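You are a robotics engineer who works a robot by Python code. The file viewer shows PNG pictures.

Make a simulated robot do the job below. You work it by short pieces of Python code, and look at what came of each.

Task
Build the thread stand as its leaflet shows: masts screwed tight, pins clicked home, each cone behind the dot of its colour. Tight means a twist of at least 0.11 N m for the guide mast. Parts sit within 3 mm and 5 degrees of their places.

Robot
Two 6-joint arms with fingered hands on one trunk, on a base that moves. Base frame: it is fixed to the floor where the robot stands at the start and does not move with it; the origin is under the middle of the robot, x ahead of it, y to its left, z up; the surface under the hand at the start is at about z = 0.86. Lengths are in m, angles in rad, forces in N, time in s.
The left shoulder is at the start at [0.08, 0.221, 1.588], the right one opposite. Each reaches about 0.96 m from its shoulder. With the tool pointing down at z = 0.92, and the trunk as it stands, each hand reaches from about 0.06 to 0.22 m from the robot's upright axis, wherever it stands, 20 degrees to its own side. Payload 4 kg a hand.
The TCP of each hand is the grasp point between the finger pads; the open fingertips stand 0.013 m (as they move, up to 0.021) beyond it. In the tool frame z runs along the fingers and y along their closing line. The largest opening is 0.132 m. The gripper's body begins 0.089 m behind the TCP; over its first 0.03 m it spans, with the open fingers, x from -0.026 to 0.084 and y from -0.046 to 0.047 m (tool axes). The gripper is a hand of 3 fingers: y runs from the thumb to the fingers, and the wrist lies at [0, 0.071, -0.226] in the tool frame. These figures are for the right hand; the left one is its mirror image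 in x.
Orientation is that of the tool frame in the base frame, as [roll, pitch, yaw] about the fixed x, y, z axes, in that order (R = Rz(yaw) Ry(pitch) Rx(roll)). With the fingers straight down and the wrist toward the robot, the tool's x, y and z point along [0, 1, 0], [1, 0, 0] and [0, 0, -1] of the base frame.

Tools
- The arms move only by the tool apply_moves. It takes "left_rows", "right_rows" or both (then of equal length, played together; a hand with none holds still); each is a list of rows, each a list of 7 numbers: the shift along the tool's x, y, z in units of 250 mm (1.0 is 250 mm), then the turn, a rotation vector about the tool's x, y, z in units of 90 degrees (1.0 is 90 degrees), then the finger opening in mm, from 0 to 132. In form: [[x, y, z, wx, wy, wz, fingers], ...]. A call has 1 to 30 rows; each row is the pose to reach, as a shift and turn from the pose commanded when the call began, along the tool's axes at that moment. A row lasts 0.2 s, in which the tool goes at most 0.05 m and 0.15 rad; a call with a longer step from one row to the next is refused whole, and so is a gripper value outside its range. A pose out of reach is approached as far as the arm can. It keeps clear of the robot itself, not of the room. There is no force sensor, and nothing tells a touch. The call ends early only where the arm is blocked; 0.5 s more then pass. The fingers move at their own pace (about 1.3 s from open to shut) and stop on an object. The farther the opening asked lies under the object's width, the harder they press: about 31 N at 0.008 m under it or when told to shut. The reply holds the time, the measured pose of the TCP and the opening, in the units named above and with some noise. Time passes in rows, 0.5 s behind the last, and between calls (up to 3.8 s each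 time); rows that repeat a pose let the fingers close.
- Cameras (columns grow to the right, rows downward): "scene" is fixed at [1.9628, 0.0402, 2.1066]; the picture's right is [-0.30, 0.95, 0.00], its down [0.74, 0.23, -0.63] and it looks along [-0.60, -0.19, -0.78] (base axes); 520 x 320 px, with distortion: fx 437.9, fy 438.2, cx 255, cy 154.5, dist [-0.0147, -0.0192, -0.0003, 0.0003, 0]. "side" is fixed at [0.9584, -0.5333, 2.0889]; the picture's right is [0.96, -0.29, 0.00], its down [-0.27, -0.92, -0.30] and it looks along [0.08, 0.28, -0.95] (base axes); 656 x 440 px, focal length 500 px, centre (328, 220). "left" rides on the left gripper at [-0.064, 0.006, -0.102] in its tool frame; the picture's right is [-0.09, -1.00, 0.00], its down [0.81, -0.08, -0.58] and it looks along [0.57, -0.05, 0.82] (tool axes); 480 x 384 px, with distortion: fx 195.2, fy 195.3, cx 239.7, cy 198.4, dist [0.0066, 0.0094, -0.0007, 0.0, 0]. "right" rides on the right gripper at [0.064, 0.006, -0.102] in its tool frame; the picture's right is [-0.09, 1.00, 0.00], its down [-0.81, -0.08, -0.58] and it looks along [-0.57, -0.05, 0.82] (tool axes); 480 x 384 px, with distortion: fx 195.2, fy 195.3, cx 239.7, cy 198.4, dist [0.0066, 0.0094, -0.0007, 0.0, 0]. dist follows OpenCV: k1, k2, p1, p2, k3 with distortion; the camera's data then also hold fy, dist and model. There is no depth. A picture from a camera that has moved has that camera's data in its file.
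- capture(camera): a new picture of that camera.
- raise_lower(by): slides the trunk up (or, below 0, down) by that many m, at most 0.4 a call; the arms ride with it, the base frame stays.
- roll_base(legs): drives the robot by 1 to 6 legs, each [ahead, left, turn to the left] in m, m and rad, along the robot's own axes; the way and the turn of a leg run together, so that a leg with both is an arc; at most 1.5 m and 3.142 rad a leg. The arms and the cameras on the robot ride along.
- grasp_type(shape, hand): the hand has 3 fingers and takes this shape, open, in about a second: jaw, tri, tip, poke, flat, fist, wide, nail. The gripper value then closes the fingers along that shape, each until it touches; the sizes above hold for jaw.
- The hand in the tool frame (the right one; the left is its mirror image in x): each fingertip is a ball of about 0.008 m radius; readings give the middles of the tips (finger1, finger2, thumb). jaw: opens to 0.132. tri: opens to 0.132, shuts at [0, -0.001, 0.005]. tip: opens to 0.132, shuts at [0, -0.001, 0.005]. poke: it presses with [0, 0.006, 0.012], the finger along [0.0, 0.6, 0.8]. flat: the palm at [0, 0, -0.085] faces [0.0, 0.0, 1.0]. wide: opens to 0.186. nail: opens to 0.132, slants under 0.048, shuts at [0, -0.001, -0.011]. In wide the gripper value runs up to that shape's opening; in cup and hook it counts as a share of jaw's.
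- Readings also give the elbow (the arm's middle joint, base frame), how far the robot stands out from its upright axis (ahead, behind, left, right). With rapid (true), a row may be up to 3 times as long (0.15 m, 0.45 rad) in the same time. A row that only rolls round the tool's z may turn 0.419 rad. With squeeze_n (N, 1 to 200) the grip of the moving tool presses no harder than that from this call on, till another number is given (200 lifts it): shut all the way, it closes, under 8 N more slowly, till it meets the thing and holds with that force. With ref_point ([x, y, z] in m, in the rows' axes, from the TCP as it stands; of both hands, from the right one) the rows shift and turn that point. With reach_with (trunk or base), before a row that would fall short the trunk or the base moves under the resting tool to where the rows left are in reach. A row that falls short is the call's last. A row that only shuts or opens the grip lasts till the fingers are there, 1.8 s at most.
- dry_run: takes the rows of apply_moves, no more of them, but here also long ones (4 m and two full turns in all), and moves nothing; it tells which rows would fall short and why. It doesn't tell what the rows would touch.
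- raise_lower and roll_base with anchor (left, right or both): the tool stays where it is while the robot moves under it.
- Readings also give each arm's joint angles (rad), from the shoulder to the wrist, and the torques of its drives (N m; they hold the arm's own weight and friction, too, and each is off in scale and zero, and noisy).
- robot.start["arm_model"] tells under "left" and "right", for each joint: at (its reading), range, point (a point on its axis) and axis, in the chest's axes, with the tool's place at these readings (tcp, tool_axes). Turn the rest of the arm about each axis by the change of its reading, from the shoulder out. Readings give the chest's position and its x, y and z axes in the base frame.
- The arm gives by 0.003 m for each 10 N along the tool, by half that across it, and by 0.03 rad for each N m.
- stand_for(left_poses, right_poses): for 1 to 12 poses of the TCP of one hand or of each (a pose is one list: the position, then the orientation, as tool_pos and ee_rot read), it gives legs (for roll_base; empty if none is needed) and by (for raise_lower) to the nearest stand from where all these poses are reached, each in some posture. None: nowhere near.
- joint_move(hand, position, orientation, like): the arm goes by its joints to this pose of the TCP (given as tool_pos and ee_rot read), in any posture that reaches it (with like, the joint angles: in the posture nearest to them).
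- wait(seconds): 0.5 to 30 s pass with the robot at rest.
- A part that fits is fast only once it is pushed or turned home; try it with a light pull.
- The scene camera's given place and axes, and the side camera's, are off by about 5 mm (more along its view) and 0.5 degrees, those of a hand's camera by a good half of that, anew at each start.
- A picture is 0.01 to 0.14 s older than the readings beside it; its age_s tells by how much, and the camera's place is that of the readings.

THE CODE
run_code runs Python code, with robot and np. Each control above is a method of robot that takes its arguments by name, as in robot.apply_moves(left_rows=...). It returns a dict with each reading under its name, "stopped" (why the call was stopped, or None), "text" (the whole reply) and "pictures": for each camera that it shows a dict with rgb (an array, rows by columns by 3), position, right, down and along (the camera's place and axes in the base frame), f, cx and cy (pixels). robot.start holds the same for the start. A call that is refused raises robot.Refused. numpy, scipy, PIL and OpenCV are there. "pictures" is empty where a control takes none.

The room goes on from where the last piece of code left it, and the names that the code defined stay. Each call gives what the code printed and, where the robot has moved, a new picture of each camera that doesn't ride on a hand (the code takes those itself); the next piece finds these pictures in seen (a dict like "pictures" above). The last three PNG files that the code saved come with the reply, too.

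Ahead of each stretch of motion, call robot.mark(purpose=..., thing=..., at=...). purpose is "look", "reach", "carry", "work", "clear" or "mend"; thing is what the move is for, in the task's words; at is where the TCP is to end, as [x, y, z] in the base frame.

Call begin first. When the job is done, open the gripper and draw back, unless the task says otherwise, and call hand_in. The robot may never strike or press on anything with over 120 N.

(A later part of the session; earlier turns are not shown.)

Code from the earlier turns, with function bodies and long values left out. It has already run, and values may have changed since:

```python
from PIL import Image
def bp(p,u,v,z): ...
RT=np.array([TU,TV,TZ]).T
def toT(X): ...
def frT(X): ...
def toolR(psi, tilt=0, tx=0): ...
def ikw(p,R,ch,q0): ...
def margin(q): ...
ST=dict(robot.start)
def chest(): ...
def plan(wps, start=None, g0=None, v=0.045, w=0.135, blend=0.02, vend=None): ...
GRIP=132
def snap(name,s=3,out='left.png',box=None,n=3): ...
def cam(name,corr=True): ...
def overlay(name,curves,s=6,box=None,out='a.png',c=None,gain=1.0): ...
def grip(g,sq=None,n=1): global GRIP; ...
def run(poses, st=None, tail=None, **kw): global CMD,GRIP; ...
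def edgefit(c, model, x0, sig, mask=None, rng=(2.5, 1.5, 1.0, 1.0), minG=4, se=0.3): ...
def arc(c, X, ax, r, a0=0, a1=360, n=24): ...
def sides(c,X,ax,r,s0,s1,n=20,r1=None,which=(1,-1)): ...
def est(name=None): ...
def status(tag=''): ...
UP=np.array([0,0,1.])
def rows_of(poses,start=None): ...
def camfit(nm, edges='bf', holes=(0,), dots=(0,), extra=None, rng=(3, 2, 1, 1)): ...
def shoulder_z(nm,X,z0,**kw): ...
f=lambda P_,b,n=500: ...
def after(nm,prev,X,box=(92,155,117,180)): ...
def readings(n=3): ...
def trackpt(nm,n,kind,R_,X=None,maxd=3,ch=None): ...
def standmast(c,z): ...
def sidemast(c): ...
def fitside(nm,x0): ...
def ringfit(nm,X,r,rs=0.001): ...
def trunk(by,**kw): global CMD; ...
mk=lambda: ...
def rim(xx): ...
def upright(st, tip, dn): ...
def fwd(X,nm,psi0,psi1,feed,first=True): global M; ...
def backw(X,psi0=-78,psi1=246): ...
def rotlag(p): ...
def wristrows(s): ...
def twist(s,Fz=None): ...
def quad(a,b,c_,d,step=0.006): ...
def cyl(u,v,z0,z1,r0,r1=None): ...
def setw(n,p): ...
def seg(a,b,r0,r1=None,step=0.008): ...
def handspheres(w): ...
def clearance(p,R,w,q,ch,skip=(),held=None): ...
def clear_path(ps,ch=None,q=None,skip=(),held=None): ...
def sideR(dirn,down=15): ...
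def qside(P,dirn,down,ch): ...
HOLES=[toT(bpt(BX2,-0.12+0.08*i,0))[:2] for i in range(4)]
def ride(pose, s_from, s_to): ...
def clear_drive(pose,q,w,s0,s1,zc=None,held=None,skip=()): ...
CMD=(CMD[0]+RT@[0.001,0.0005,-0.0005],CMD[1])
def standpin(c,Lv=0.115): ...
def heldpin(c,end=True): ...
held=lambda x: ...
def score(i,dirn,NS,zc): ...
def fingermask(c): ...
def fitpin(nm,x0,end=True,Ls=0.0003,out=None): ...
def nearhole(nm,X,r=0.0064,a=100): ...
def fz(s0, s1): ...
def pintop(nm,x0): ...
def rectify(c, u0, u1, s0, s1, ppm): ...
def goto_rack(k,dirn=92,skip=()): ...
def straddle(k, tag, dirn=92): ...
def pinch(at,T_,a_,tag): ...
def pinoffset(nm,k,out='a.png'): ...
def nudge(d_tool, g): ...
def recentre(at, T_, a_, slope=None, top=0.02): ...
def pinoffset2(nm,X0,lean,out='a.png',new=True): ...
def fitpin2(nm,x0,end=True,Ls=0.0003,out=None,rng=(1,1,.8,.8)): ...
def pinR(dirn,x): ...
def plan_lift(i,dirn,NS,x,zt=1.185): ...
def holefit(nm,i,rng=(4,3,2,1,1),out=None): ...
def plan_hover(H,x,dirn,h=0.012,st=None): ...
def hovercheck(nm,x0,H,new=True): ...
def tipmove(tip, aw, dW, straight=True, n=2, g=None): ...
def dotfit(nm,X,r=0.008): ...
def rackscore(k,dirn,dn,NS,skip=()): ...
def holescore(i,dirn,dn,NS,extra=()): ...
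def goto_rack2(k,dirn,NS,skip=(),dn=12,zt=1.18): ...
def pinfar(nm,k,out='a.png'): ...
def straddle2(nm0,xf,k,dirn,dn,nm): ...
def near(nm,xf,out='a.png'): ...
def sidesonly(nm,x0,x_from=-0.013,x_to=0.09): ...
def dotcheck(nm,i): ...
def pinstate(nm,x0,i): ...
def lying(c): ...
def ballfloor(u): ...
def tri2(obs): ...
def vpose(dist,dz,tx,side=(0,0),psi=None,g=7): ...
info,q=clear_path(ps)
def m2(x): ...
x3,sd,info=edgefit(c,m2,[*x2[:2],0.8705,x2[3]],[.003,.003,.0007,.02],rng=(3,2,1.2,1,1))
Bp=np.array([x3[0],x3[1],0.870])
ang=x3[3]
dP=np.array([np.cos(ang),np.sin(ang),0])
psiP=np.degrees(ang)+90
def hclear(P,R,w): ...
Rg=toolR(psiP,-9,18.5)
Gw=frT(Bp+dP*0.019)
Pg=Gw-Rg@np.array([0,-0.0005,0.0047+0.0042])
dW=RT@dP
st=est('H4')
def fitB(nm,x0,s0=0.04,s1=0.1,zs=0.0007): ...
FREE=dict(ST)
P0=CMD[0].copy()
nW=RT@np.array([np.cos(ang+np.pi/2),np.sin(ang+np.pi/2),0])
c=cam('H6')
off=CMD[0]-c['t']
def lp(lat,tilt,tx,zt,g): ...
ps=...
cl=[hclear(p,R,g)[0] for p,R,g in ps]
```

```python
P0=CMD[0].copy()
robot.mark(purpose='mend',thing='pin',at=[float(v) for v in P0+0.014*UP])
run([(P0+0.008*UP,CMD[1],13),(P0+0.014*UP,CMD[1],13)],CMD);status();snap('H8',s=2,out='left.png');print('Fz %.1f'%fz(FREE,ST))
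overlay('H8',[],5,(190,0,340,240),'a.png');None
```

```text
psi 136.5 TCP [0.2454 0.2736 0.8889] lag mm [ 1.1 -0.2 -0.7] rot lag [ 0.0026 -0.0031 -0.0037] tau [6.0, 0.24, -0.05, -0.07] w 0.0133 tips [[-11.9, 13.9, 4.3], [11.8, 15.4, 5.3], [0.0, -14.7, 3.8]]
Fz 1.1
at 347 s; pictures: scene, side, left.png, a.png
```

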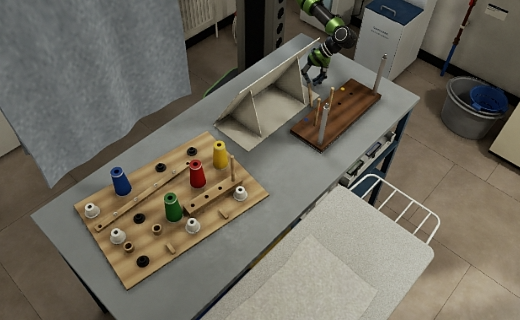

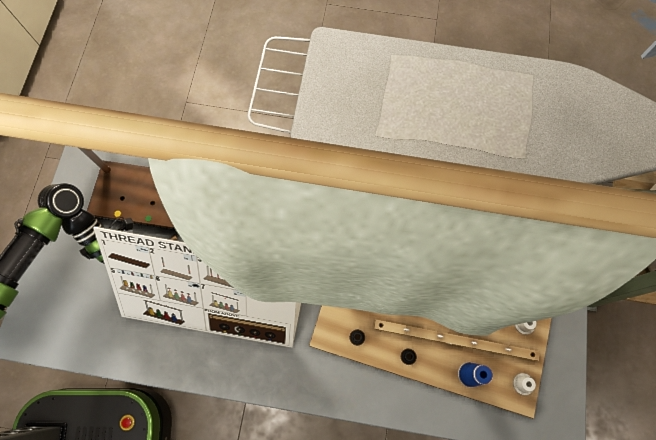

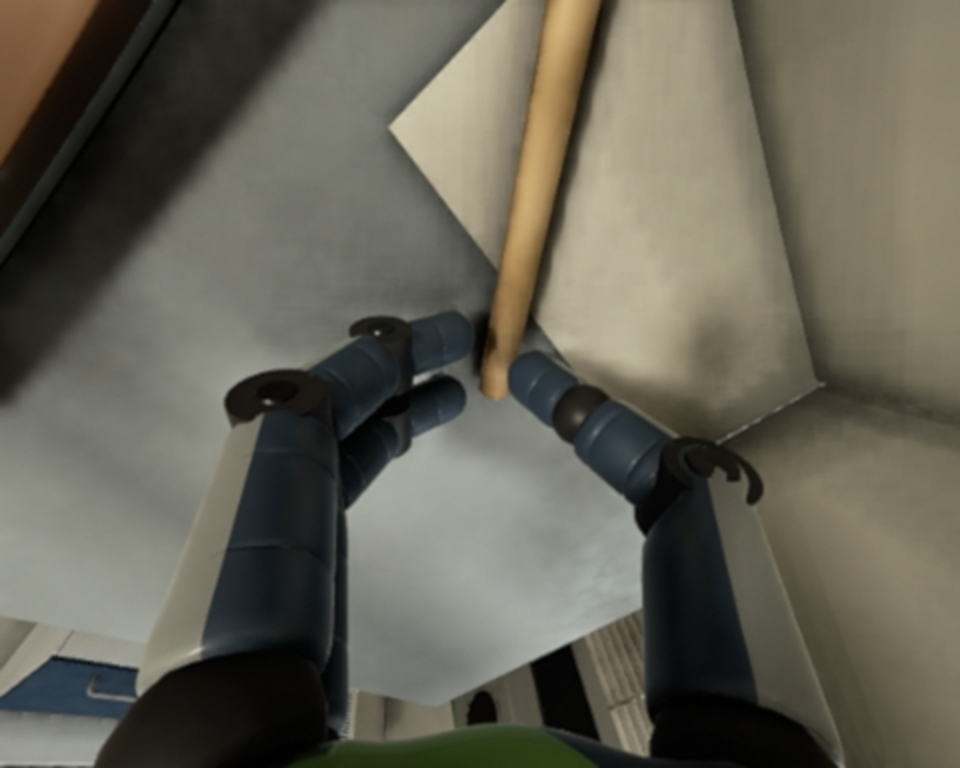

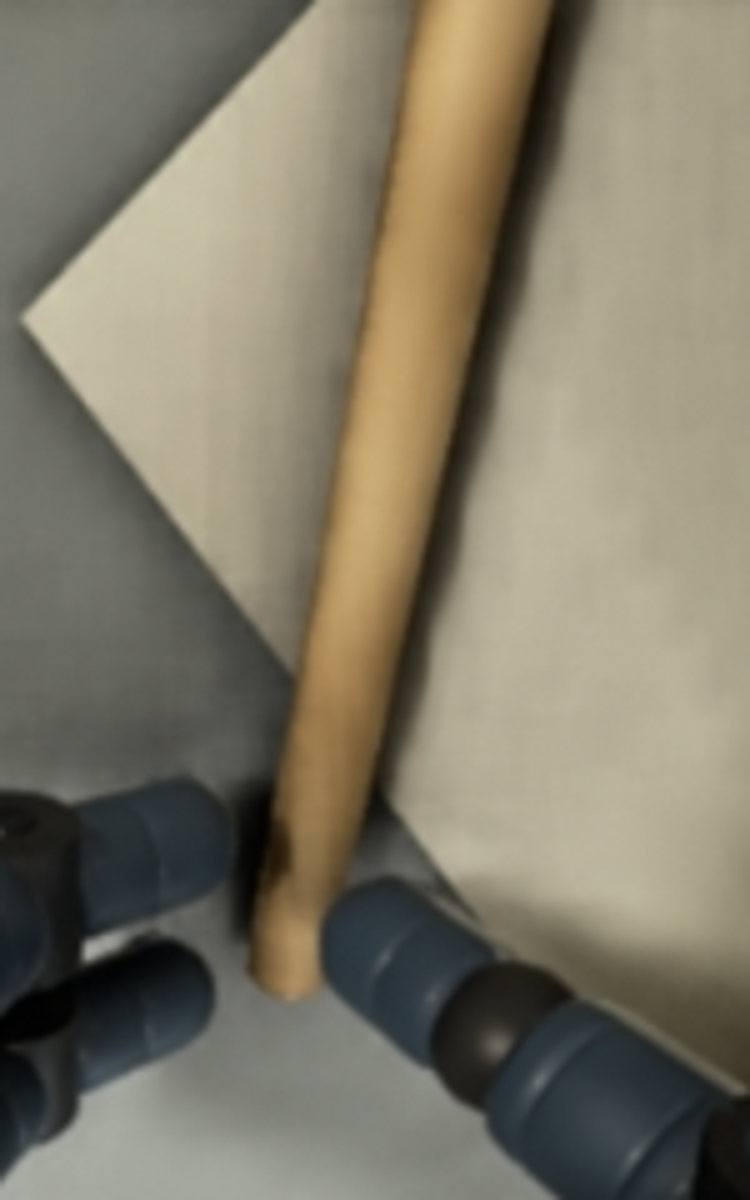

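```python
c=cam('H8');b=toT(bp(c,190+287/5-.5,985/5-.5,0.8705));a=toT(bp(c,190+485/5-.5,0,0.8705));print(b,a)
def fitB(nm,x0,s0=0.04,s1=0.1,zs=0.0004,rng=(2,1.5,1.2,1,1)):
    c=cam(nm)
    def m2(x):
        ax=np.array([np.cos(x[3]),np.sin(x[3]),0])@RT.T;B=frT(x[:3]);return sides(c,B,ax,0.006,s0,s1,40)+[arc(c,B+ax*0.0005,ax,0.0056,-60,60,8)]
    x,sd,info=edgefit(c,m2,x0,[.003,.003,zs,.03],fingermask(c),rng=rng);T=(frT(x[:3])-c['t'])@c['R'];a=(np.array([np.cos(x[3]),np.sin(x[3]),0])@RT.T)@c['R']
    print(x,info,'end in tool',T,'axis',a,'at x=0',T-a*T[0]/a[0]);overlay(nm,[a for a,_ in m2(x)],5,(190,40,320,240),'a.png');return x
x4=fitB('H8',[*b[:2],0.8703,np.arctan2(*(a-b)[1::-1])],s0=0.015)
Bp=np.array([x4[0],x4[1],0.8703]);ang=x4[3];dP=np.array([np.cos(ang),np.sin(ang),0]);psiP=np.degrees(ang)+90;print('edge crossing s',(0.265-Bp[0])/dP[0],psiP)
for s in (0.017,0.02):
  for tilt in (0,-4):
    for tx in (6,9,12):
        R=toolR(psiP,tilt,tx);Rt=RT.T@R;G=Bp+dP*s
        for h in np.arange(-0.002,0.008,0.0001):
            P=G-Rt@np.array([0,-0.0005,0.0047+h]);ok=True
            for w in (0.0115,0.017):
              for t in ([-0.012,w,0.005],[0.012,w,0.005],[0,-w-0.001,0.004]):
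                X_=P+Rt@np.array(t);ok&=X_[2]>=ballfloor(X_[0])-0.0003
            if ok: break
        print(s,tilt,tx,'offset %.1f'%(h*1000),hclear(frT(P),R,17)[0])
```

```text
[0.2372 0.2562 0.8705] [0.3135 0.329  0.8705]
[0.237  0.257  0.8694 0.7425] (58, 88, 0.43) end in tool [ 0.0175 -0.0026  0.0205] axis [-0.9975 -0.0688  0.0148] at x=0 [ 0.     -0.0038  0.0207]
edge crossing s 0.038053253094418295 132.54409632017823
0.017 0 6 offset 0.1 0.0007
0.017 0 9 offset 1.0 0.0062
0.017 0 12 offset 1.9 0.0121
0.017 -4 6 offset 0.9 -0.0007
0.017 -4 9 offset 1.8 0.0054
0.017 -4 12 offset 2.8 0.0117
0.02 0 6 offset 0.1 0.0017
0.02 0 9 offset 1.0 0.0069
0.02 0 12 offset 1.9 0.0126
0.02 -4 6 offset 0.9 -0.0006
0.02 -4 9 offset 1.8 0.0053
0.02 -4 12 offset 2.8 0.0116
at 347 s; pictures: a.png
```

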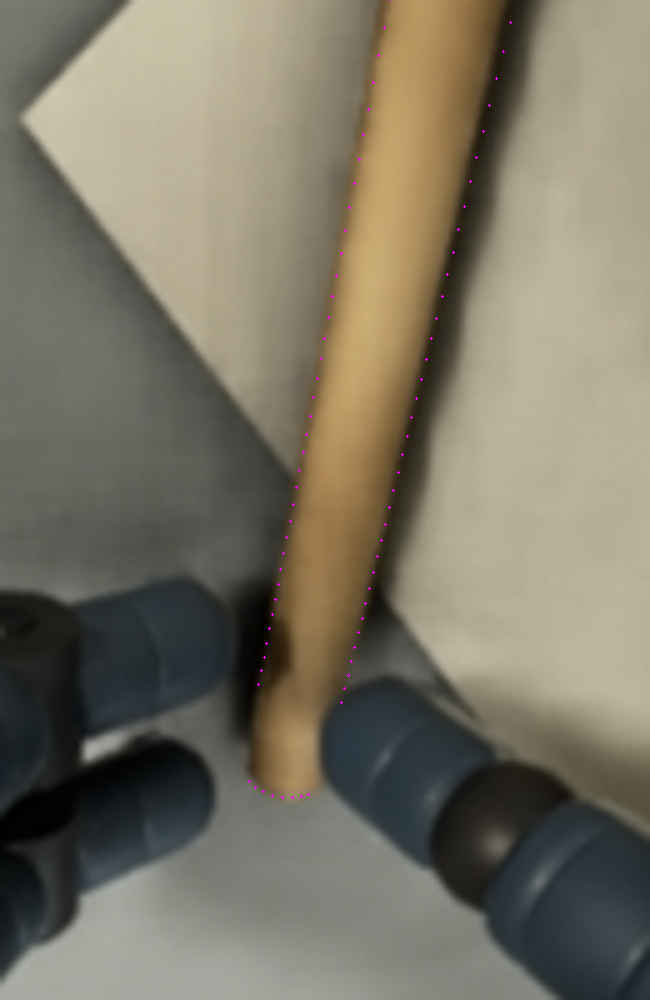

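```python
Bp=np.array([0.2371,0.2566,0.8702]);ang=np.radians(43.4);dP=np.array([np.cos(ang),np.sin(ang),0]);psiP=np.degrees(ang)+90
Rg=toolR(psiP,0,8);Gw=frT(Bp+dP*0.021);Pg=Gw-Rg@np.array([0,-0.0005,0.0057]);st=est('H8')
ps=[(Pg-Rg[:,2]*0.014,Rg,20),(Pg-Rg[:,2]*0.006,Rg,20),(Pg,Rg,20)]
cl=[hclear(p,R,g)[0] for p,R,g in ps];print(cl,clear_path(ps)[0]);assert min(cl)>0.001
robot.mark(purpose='mend',thing='pin',at=[float(v) for v in Pg])
run(ps,st);status();snap('H9',out=None);print('Fz %.1f'%fz(FREE,ST),toT(Pg))
x4=fitB('H9',[*Bp[:2],0.8703,ang],s0=0.004,s1=0.06)
```

```text
[np.float64(0.0003), np.float64(0.0031), np.float64(0.0052)] {'n': 3, 'err': 0.0, 'margin': 0.13, 'q4': 1.18, 'clear': (0.0003, 'leaflet'), 'at': 0}
Traceback (most recent call last):
  File "code178", line 4, in <module>
    cl=[hclear(p,R,g)[0] for p,R,g in ps];print(cl,clear_path(ps)[0]);assert min(cl)>0.001
                                                                             ^^^^^^^^^^^^^
AssertionError
at 347 s; pictures: none, as the robot has not moved
```

```python
Rg=toolR(psiP,0,8.5);Pg=Gw-Rg@np.array([0,-0.0005,0.0058]);R1_=toolR(psiP,0,10.5);R2_=toolR(psiP,0,9.5)
ps=[(Gw-R1_@np.array([0,-0.0005,0.018]),R1_,20),(Gw-R2_@np.array([0,-0.0005,0.011]),R2_,20),(Pg,Rg,20)]
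cl=[hclear(p,R,g)[0] for p,R,g in ps];print(cl,clear_path(ps)[0]);assert min(cl)>0.003
robot.mark(purpose='mend',thing='pin',at=[float(v) for v in Pg])
run(ps,st);status();snap('H9',out=None);print('Fz %.1f'%fz(FREE,ST),toT(Pg))
x4=fitB('H9',[*Bp[:2],0.8703,ang],s0=0.004,s1=0.06)
```

```text
[np.float64(0.0064), np.float64(0.0063), np.float64(0.0061)] {'n': 3, 'err': 0.0, 'margin': 0.12, 'q4': 1.17, 'clear': (0.0061, 'leaflet'), 'at': 2}
 psi 133.7 TCP [0.2502 0.2724 0.8758] lag mm [-1.2  0.4 -0.1] rot lag [-0.0071  0.0043  0.0037] tau [5.86, 0.19, 0.04, 0.0] w 0.0204 tips [[-12.3, 18.8, 4.8], [11.8, 17.5, 4.7], [0.4, -19.1, 3.7]]
Fz 1.5 [0.2514 0.272  0.8759]
[0.2373 0.2581 0.8687 0.7276] (75, 88, 0.44) end in tool [ 0.0187 -0.0001  0.0075] axis [-0.9994 -0.0353 -0.0031] at x=0 [ 0.     -0.0007  0.0075]
at 348 s; pictures: scene, side, a.png
```

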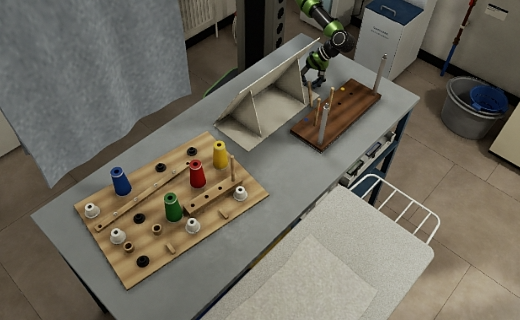

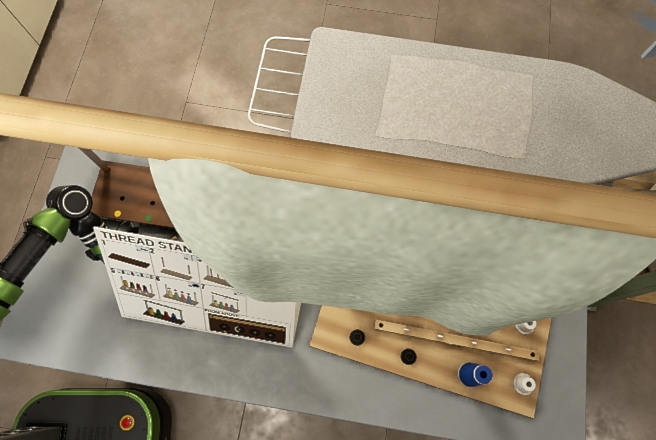

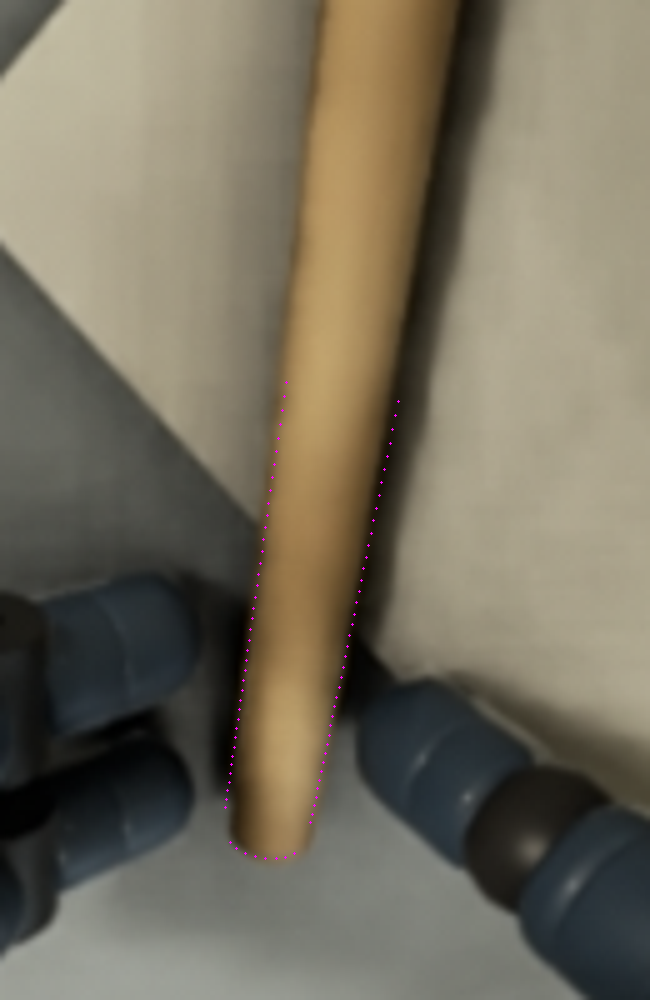

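```python
grip(7);status();snap('H10',out=None)
if ST['left_grip_width']>0.0085:
    run([(CMD[0]+0.003*UP+0.001*nW,CMD[1],7)],CMD);status();snap('H11',out=None)
    a1=overlay('H10',[],5,(190,40,320,240),None);a2=overlay('H11',[],5,(190,40,320,240),None);Image.fromarray(np.hstack([a1,a2])).save('a.png')
else: overlay('H10',[],5,(190,40,320,240),'a.png')
```

```text
psi 133.7 TCP [0.2503 0.2725 0.8755] lag mm [-1.1  0.5 -0.4] rot lag [-0.0057  0.0056  0.0037] tau [5.76, 0.26, -0.1, -0.09] w 0.0107 tips [[-12.3, 12.0, 4.1], [11.8, 11.6, 3.5], [-0.5, -10.9, 2.0]]
 psi 133.7 TCP [0.2498 0.2731 0.8793] lag mm [-0.9  0.4  0.4] rot lag [-0.0057  0.0056  0.0037] tau [6.06, 0.27, -0.05, -0.03] w 0.0101 tips [[-10.9, 12.0, 5.4], [11.6, 12.2, 4.6], [-0.1, -10.9, 3.6]]
at 350 s; pictures: scene, side, a.png
```

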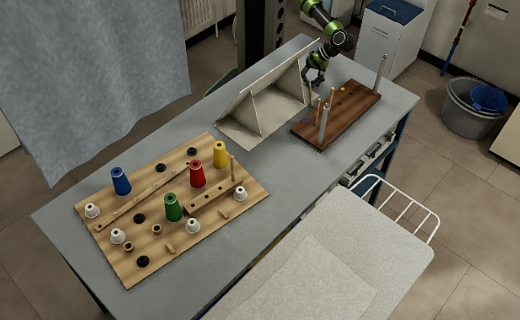

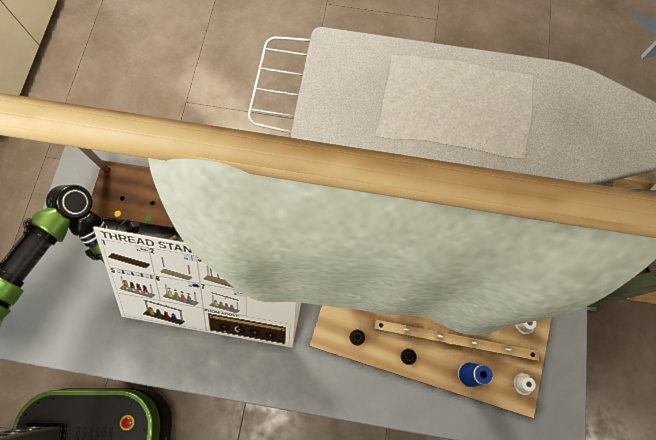

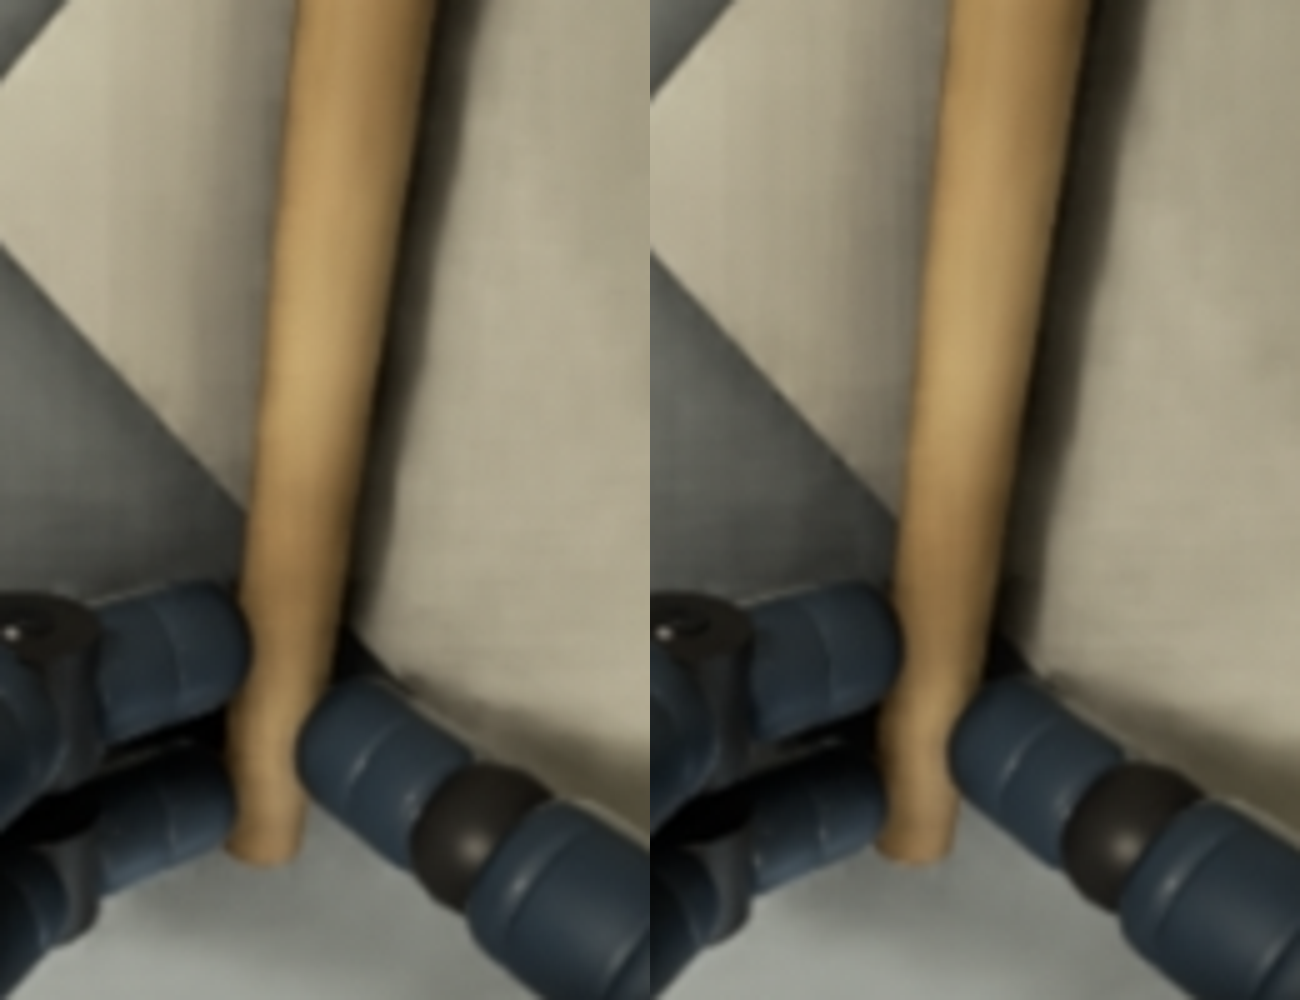

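```python
Rv=toolR(psiP,0,0);Pd=frT([0.105,0.20,0.8605+0.0128])
P0=CMD[0].copy()
ps=plan([(frT([0.20,0.25,0.8795]),toolR(psiP,0,4),7),(Pd+0.005*UP+RT@[0.01,0.005,0],Rv,7)],start=CMD,v=0.03,blend=0.02)+[(Pd+0.002*UP,Rv,7),(Pd,Rv,7)]
info,q=clear_path(ps);print(info,q,[hclear(p,R,g)[0] for p,R,g in ps[:4]]);assert info['margin']>0.05 and info['clear'][0]>0.004
robot.mark(purpose='mend',thing='pin',at=[float(v) for v in Pd])
run(ps,CMD);status();print('Fz %.1f'%fz(FREE,ST));snap('H12',s=2,out='left.png');None
```

```text
{'n': 9, 'err': 0.0, 'margin': 0.0, 'q4': 1.24, 'clear': (0.0058, 'leaflet'), 'at': 0} [ 1.3684 -0.0801  0.      1.6034  0.524  -1.9995  0.8936] [np.float64(0.0058), np.float64(0.0169), np.float64(0.0349), np.float64(0.0547)]
Traceback (most recent call last):
  File "code181", line 4, in <module>
    info,q=clear_path(ps);print(info,q,[hclear(p,R,g)[0] for p,R,g in ps[:4]]);assert info['margin']>0.05 and info['clear'][0]>0.004
                                                                                      ^^^^^^^^^^^^^^^^^^^^^^^^^^^^^^^^^^^^^^^^^^^^^^
AssertionError
at 350 s; pictures: none, as the robot has not moved
```

```python
qn=np.array(ST['left_joint angles'])
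for psi in (133,150,165,180):
    for (u,v) in ((0.10,0.16),(0.14,0.16),(0.17,0.16),(0.14,0.12),(0.18,0.12),(0.18,0.2)):
        a=np.radians(psi-90);d=np.array([np.cos(a),np.sin(a),0]);R=toolR(psi);PB=np.array([u,v,0.8735]);PA=PB+0.103*d
        qB,e=ikw(frT(PB),R,chest(),qn);qA,e2=ikw(frT(PA),R,chest(),qB)
        cB=clearance(frT(PB),R,22,qB,chest());cA=clearance(frT(PA),R,22,qA,chest())
        if min(margin(qA),margin(qB))>0.1 and min(cA[0],cB[0])>0.02: print(psi,u,v,round(margin(qB),2),round(margin(qA),2),cB,cA,(PB+0.125*d).round(3))
```

```text
150 0.1 0.16 0.14 0.22 (0.1164, 'leaflet') (0.0665, 'leaflet') [0.163 0.268 0.874]
150 0.14 0.16 0.22 0.29 (0.0765, 'leaflet') (0.0269, 'leaflet') [0.202 0.268 0.874]
150 0.14 0.12 0.25 0.29 (0.0799, 'leaflet') (0.0272, 'leaflet') [0.202 0.228 0.874]
165 0.1 0.16 0.29 0.33 (0.1143, 'leaflet') (0.0863, 'board') [0.132 0.281 0.874]
165 0.14 0.16 0.38 0.4 (0.0749, 'leaflet') (0.0518, 'leaflet') [0.172 0.281 0.874]
165 0.17 0.16 0.44 0.45 (0.0458, 'leaflet') (0.0235, 'leaflet') [0.202 0.281 0.874]
165 0.14 0.12 0.41 0.41 (0.0878, 'leaflet') (0.0481, 'leaflet') [0.172 0.241 0.874]
165 0.18 0.2 0.44 0.47 (0.035, 'leaflet') (0.0385, 'leaflet') [0.212 0.321 0.874]
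180 0.1 0.16 0.4 0.42 (0.1119, 'leaflet') (0.0915, 'board') [0.1   0.285 0.874]
180 0.14 0.16 0.55 0.52 (0.0721, 'leaflet') (0.0789, 'leaflet') [0.14  0.285 0.874]
180 0.17 0.16 0.62 0.57 (0.0423, 'leaflet') (0.0504, 'leaflet') [0.17  0.285 0.874]
180 0.14 0.12 0.58 0.52 (0.0822, 'leaflet') (0.074, 'leaflet') [0.14  0.245 0.874]
180 0.18 0.12 0.69 0.6 (0.0488, 'leaflet') (0.034, 'leaflet') [0.18  0.245 0.874]
180 0.18 0.2 0.61 0.59 (0.0352, 'leaflet') (0.0517, 'board') [0.18  0.325 0.874]
at 350 s; pictures: none, as the robot has not moved
```

```python
psiD=160;Rv=toolR(psiD,0,0);Pd=frT([0.13,0.17,0.8605+0.0128])
ps=plan([(frT([0.205,0.245,0.8795]),toolR(psiP+5,0,5),7),(Pd+0.005*UP+RT@[0.004,0.004,0],Rv,7)],start=CMD,v=0.025,w=0.11,blend=0.02)+[(Pd+0.002*UP,Rv,7),(Pd,Rv,7)]
info,q=clear_path(ps);print(info,q,[hclear(p,R,g)[0] for p,R,g in ps[:4]]);print(np.array([toT(p+R@[-0.127,0,0.006]) for p,R,g in ps]))
assert info['margin']>0.05 and info['clear'][0]>0.004 and max(toT(p+R@[-0.127,0,0.006])[1] for p,R,g in ps)<0.366
robot.mark(purpose='mend',thing='pin',at=[float(v) for v in Pd])
run(ps,CMD);status();snap('H12',s=2,out='left.png');None
```

```text
{'n': 10, 'err': 0.0, 'margin': 0.15, 'q4': 1.24, 'clear': (0.0046, 'leaflet'), 'at': 0} [ 1.3377 -0.2298  0.      1.7442  0.6705 -1.7093  1.3125] [np.float64(0.0046), np.float64(0.0116), np.float64(0.0246), np.float64(0.0365)]
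[[0.3315 0.3549 0.873 ]
 [0.3093 0.3469 0.8732]
 [0.2868 0.3386 0.8733]
 [0.2631 0.3297 0.8728]
 [0.2388 0.3201 0.8724]
 [0.214  0.3097 0.8722]
 [0.1889 0.2986 0.8722]
 [0.1774 0.2933 0.8723]
 [0.1734 0.2893 0.8693]
 [0.1734 0.2893 0.8673]]
 psi 160.1 TCP [0.1288 0.17   0.8738] lag mm [-1.2  0.   0.5] rot lag [-0.0031  0.006   0.0024] tau [6.08, 0.1, 0.17, -0.09] w 0.0106 tips [[-11.6, 10.4, 4.5], [11.7, 11.1, 4.1], [-0.1, -10.9, 3.6]]
at 352 s; pictures: scene, side, left.png
```

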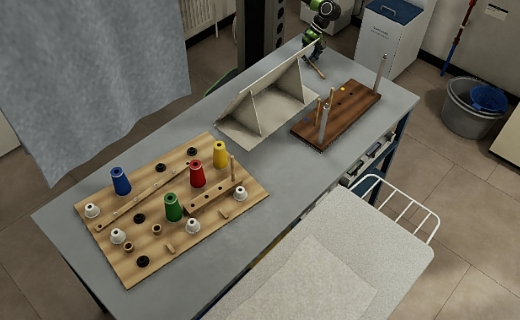

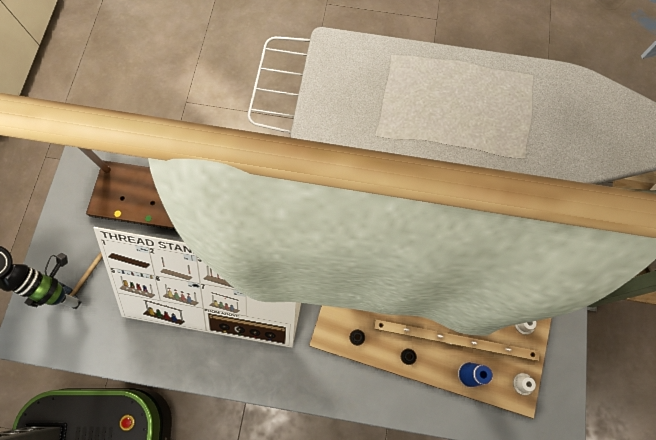

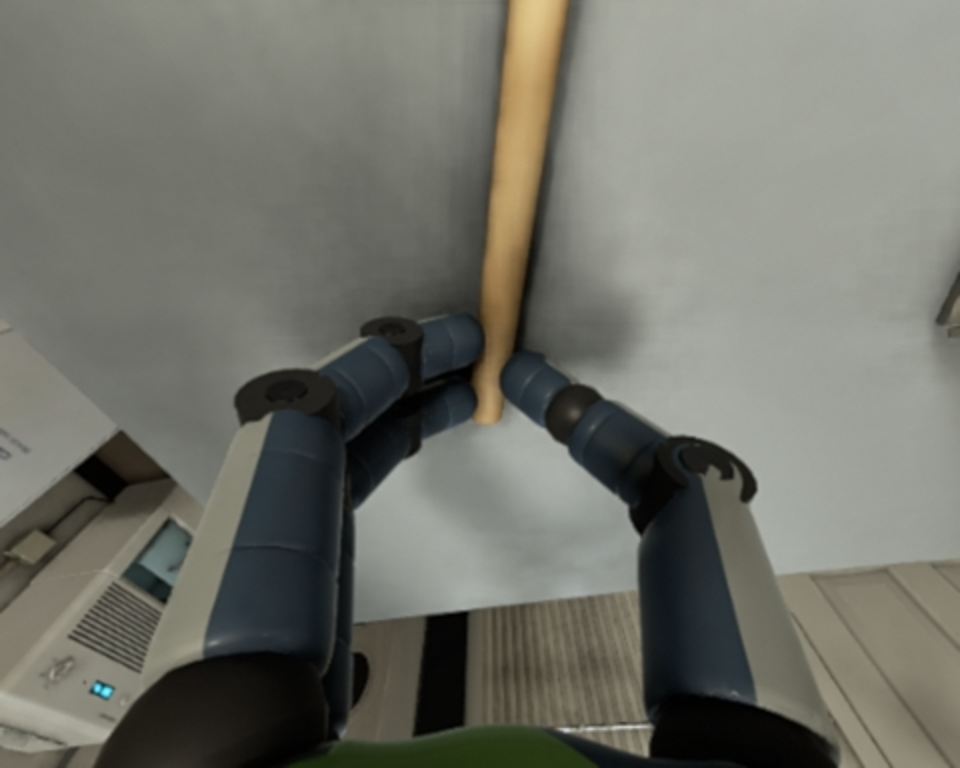

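```python
grip(20);status();snap('H13',out=None);c=cam('H13')
Bg=toT(c['t']+c['R']@[0.0187,0,0.007])
x4=fitB('H13',[*Bg[:2],0.8665,np.radians(psiD-90)],s0=0.004,s1=0.08,rng=(4,3,2,1.5,1,1))
```

```text
psi 160.1 TCP [0.1289 0.1699 0.8738] lag mm [-1.1 -0.1  0.5] rot lag [-0.0031  0.006   0.0024] tau [6.35, 0.24, 0.06, -0.04] w 0.019 tips [[-11.4, 16.9, 5.8], [10.8, 16.4, 4.9], [0.3, -17.2, 3.6]]
[0.122  0.1501 0.8645 1.2268] (69, 88, 0.44) end in tool [ 0.0205 -0.0002  0.0093] axis [-1.      0.0016 -0.0053] at x=0 [ 0.     -0.0002  0.0092]
at 354 s; pictures: scene, side, a.png
```

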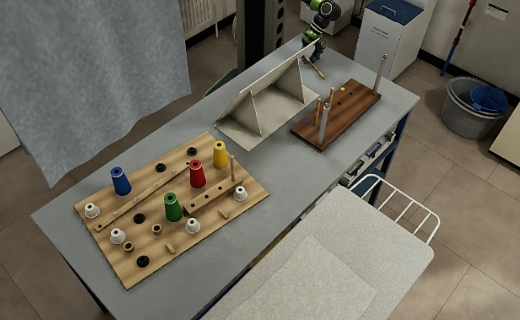

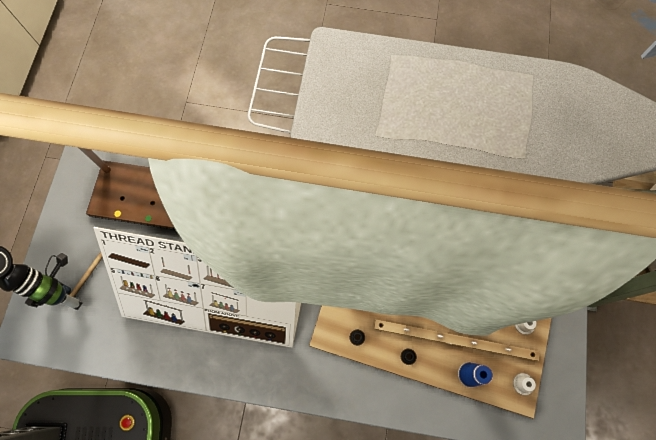

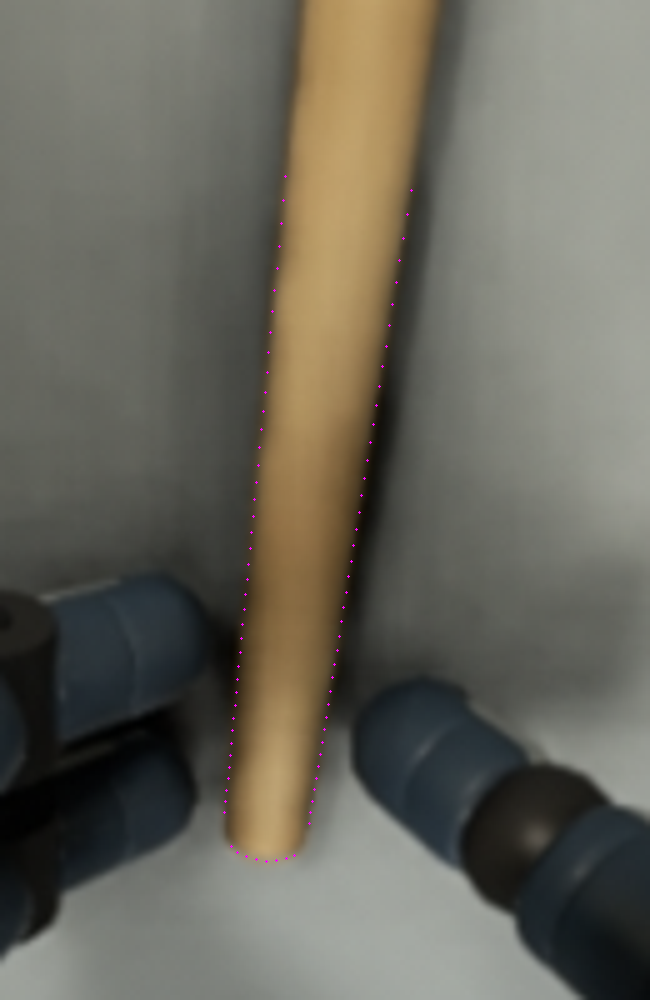

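```python
st=est('H13');Rv=toolR(np.degrees(x4[3])+90);dW=RT@np.array([np.cos(x4[3]),np.sin(x4[3]),0])
Bw=frT([*x4[:2],0.8665])+dW*0.001;Pa=Bw+dW*(0.145-0.022);Pa[2]=0.8735
ps=plan([(st[0]+0.02*dW+0.003*UP,Rv,20),(Pa-0.015*dW+0.003*UP,Rv,20),(Pa,Rv,20)],start=st,v=0.035,blend=0.004)
info,q=clear_path(ps);print(info);assert info['margin']>0.1 and info['clear'][0]>0.01
robot.mark(purpose='reach',thing='pin',at=[float(v) for v in Pa])
run(ps,st);status();snap('H14',out=None);FREE=dict(ST)
x,tip,ax=fitpin2('H14',[-0.022,0,0.0075,0,0,0.145],end=True,out='a.png',rng=(4,3,2,1,1))
```

```text
{'n': 4, 'err': 0.0, 'margin': 0.3, 'q4': 1.48, 'clear': (0.0564, 'leaflet'), 'at': 3}
 psi 160.3 TCP [0.1651 0.2663 0.8742] lag mm [ 1.3 -0.6  0.7] rot lag [ 0.0011  0.0002 -0.0007] tau [6.16, 0.18, 0.4, -0.16] w 0.02 tips [[-11.4, 16.9, 5.8], [12.2, 17.0, 5.2], [0.2, -18.8, 4.0]]
H14 top [-0.0217  0.0027  0.0138] dir [ 0.0051 -0.0333] L 0.1452 at x=0 [0.0028 0.0131] tip [0.1235 0.0034 0.0089] sd [0.0003 0.0007 0.0047 0.0003] (88, 110, 0.47)
at 355 s; pictures: scene, side, a.png
```

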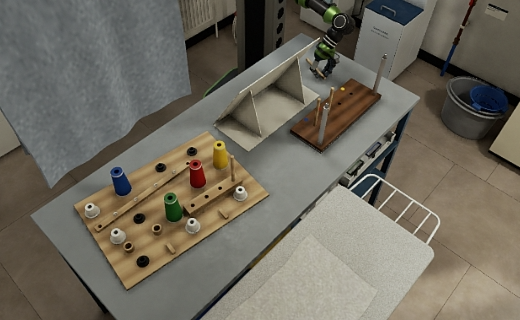

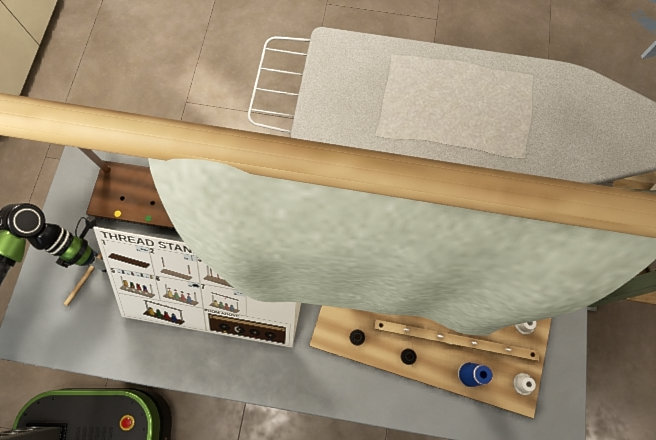

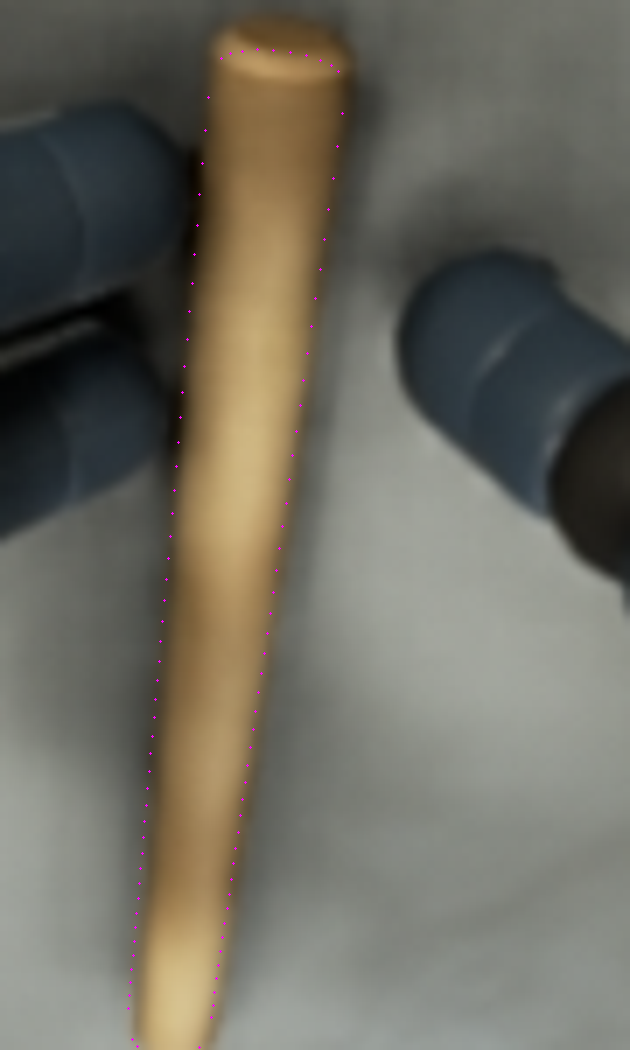

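```python
nudge([-0.003,0.0031,0.0016],20);status();snap('H15',out=None);print('Fz %.1f'%fz(FREE,ST))
def fitflat(nm,x0):
    c=cam(nm)
    def m2(x):
        ax=-np.array([np.cos(x[3]),np.sin(x[3]),0])@RT.T;B=frT(x[:3]);return sides(c,B,ax,0.006,0.004,0.14,60)+[arc(c,B+ax*0.001,ax,0.0055,100,260,10)]
    x,sd,info=edgefit(c,m2,x0,[.003,.003,0.0002,.03],fingermask(c),rng=(2,1.5,1,1));T=(frT(x[:3])-c['t'])@c['R'];a=(-np.array([np.cos(x[3]),np.sin(x[3]),0])@RT.T)@c['R']
    print(x,info,'end in tool',T,'axis',a,'at x=0',T-a*T[0]/a[0]);overlay(nm,[a for a,_ in m2(x)],6,(200,130,300,305),'a.png');return x
c=cam('H15');x5=fitflat('H15',[*toT(c['t']+c['R']@[-0.0225,-0.0003,0.006])[:2],0.8665,x4[3]])
```

```text
psi 160.1 TCP [0.1644 0.2708 0.8752] lag mm [2.5 0.1 3.3] rot lag [ 0.0023 -0.0025 -0.0027] tau [5.04, -0.55, 0.61, -0.23] w 0.0197 tips [[-12.5, 18.6, 4.8], [12.2, 17.0, 5.2], [0.7, -20.2, 4.4]]
Fz 6.9
[0.1724 0.2891 0.8662 1.2141] (90, 130, 0.5) end in tool [-0.0207 -0.0007  0.0082] axis [ 0.9999  0.0107 -0.0024] at x=0 [ 0.     -0.0005  0.0081]
at 356 s; pictures: scene, side, a.png
```

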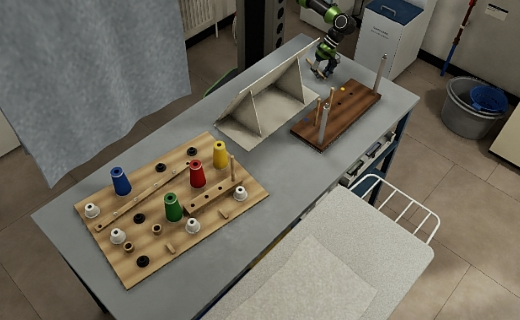

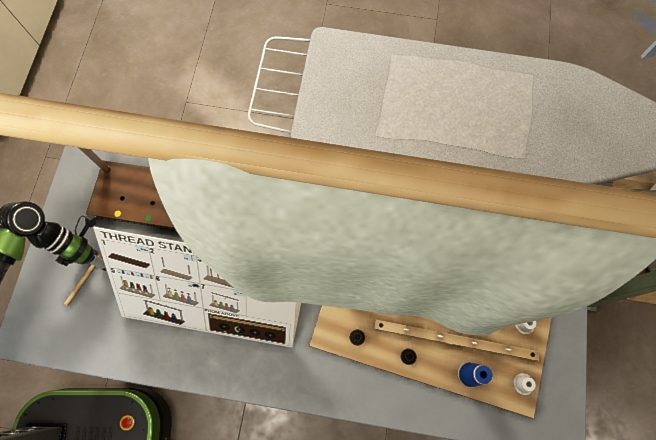

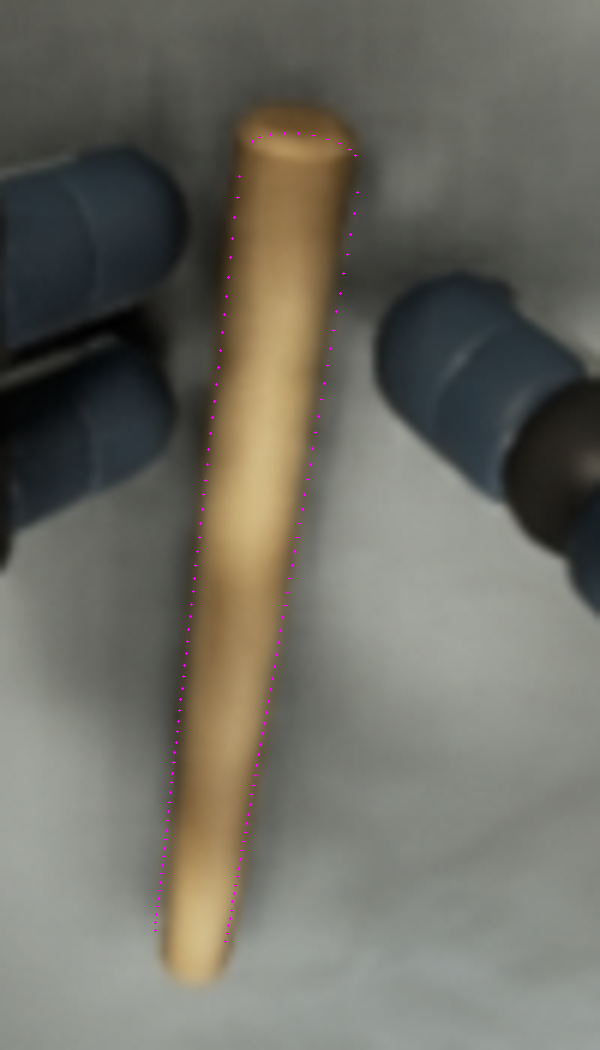

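```python
grip(7);status();snap('H16',out=None);print('Fz %.1f'%fz(FREE,ST))
overlay('H16',[],6,(200,130,300,305),'a.png');None
```

```text
psi 160.3 TCP [0.164  0.2707 0.8738] lag mm [ 2.1 -0.   1.9] rot lag [ 0.0023 -0.0025 -0.0007] tau [4.67, -0.09, 0.32, -0.18] w 0.0111 tips [[-12.0, 12.1, 3.7], [12.0, 12.1, 4.4], [-0.5, -11.9, 2.7]]
Fz 4.1
at 357 s; pictures: scene, side, a.png
```

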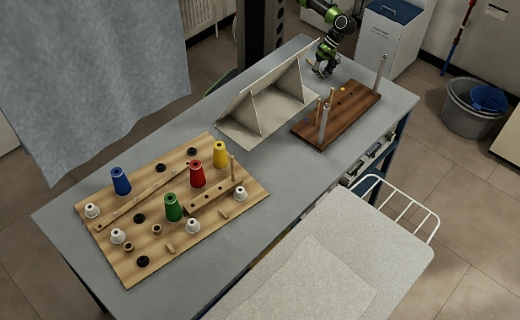

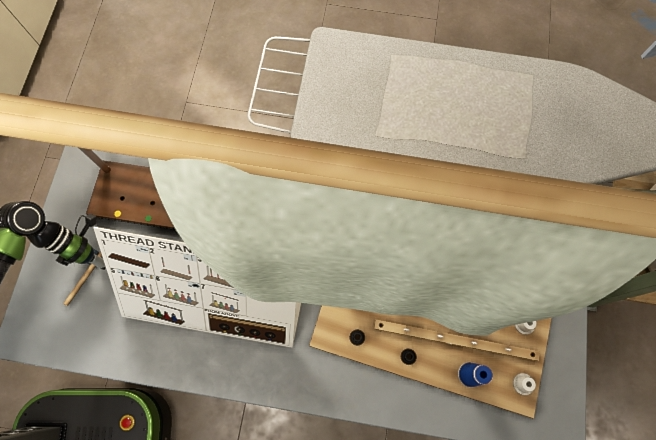

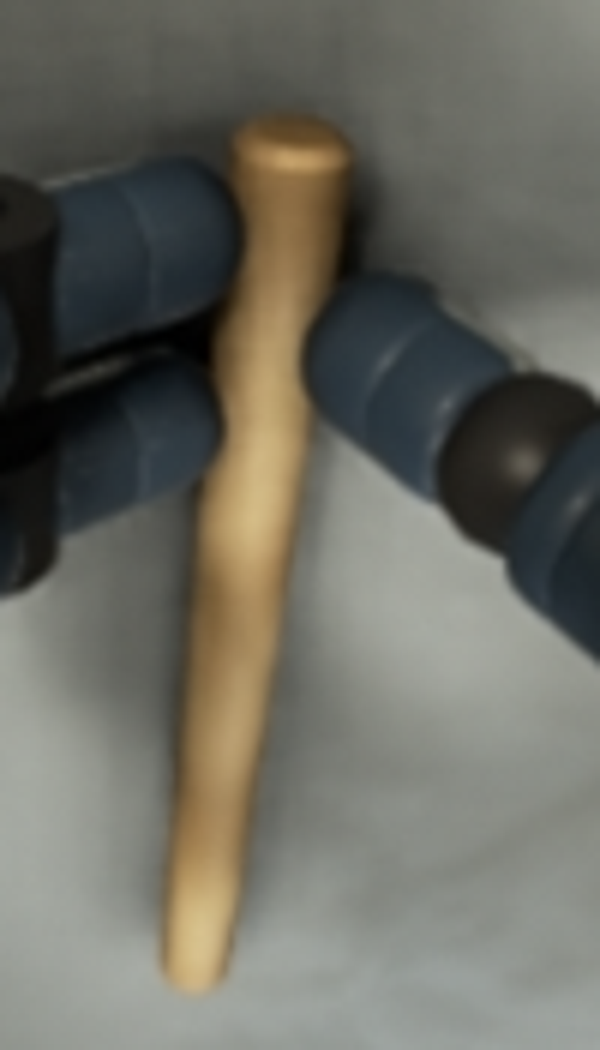

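```python
grip(3.5);status();snap('H17',out=None);print('Fz %.1f'%fz(FREE,ST))
a1=overlay('H17',[],6,(200,130,300,305),None)
if ST['left_grip_width']>0.0095:
    robot.mark(purpose='carry',thing='pin',at=[float(v) for v in frT([*HOLES[1],0.995])])
    run([(CMD[0]+0.006*UP,CMD[1],GRIP)],CMD);status();snap('H18',out=None)
    a1=np.hstack([a1,overlay('H18',[],6,(200,130,300,305),None)])
Image.fromarray(a1).save('a.png')
```

```text
psi 160.1 TCP [0.164  0.2707 0.8738] lag mm [ 2.1 -0.   1.9] rot lag [ 0.0023 -0.0025 -0.0027] tau [5.03, -0.13, 0.44, -0.18] w 0.0119 tips [[-12.0, 12.1, 3.7], [12.0, 12.1, 4.4], [-0.5, -11.9, 2.7]]
Fz 3.9
 psi 160.3 TCP [0.1623 0.2715 0.8785] lag mm [0.4 0.7 0.6] rot lag [ 0.0023 -0.0025 -0.0007] tau [6.85, 0.19, 0.04, -0.06] w 0.0118 tips [[-12.0, 12.1, 3.7], [12.0, 12.1, 4.4], [-0.5, -11.9, 2.7]]
at 358 s; pictures: scene, side, a.png
```

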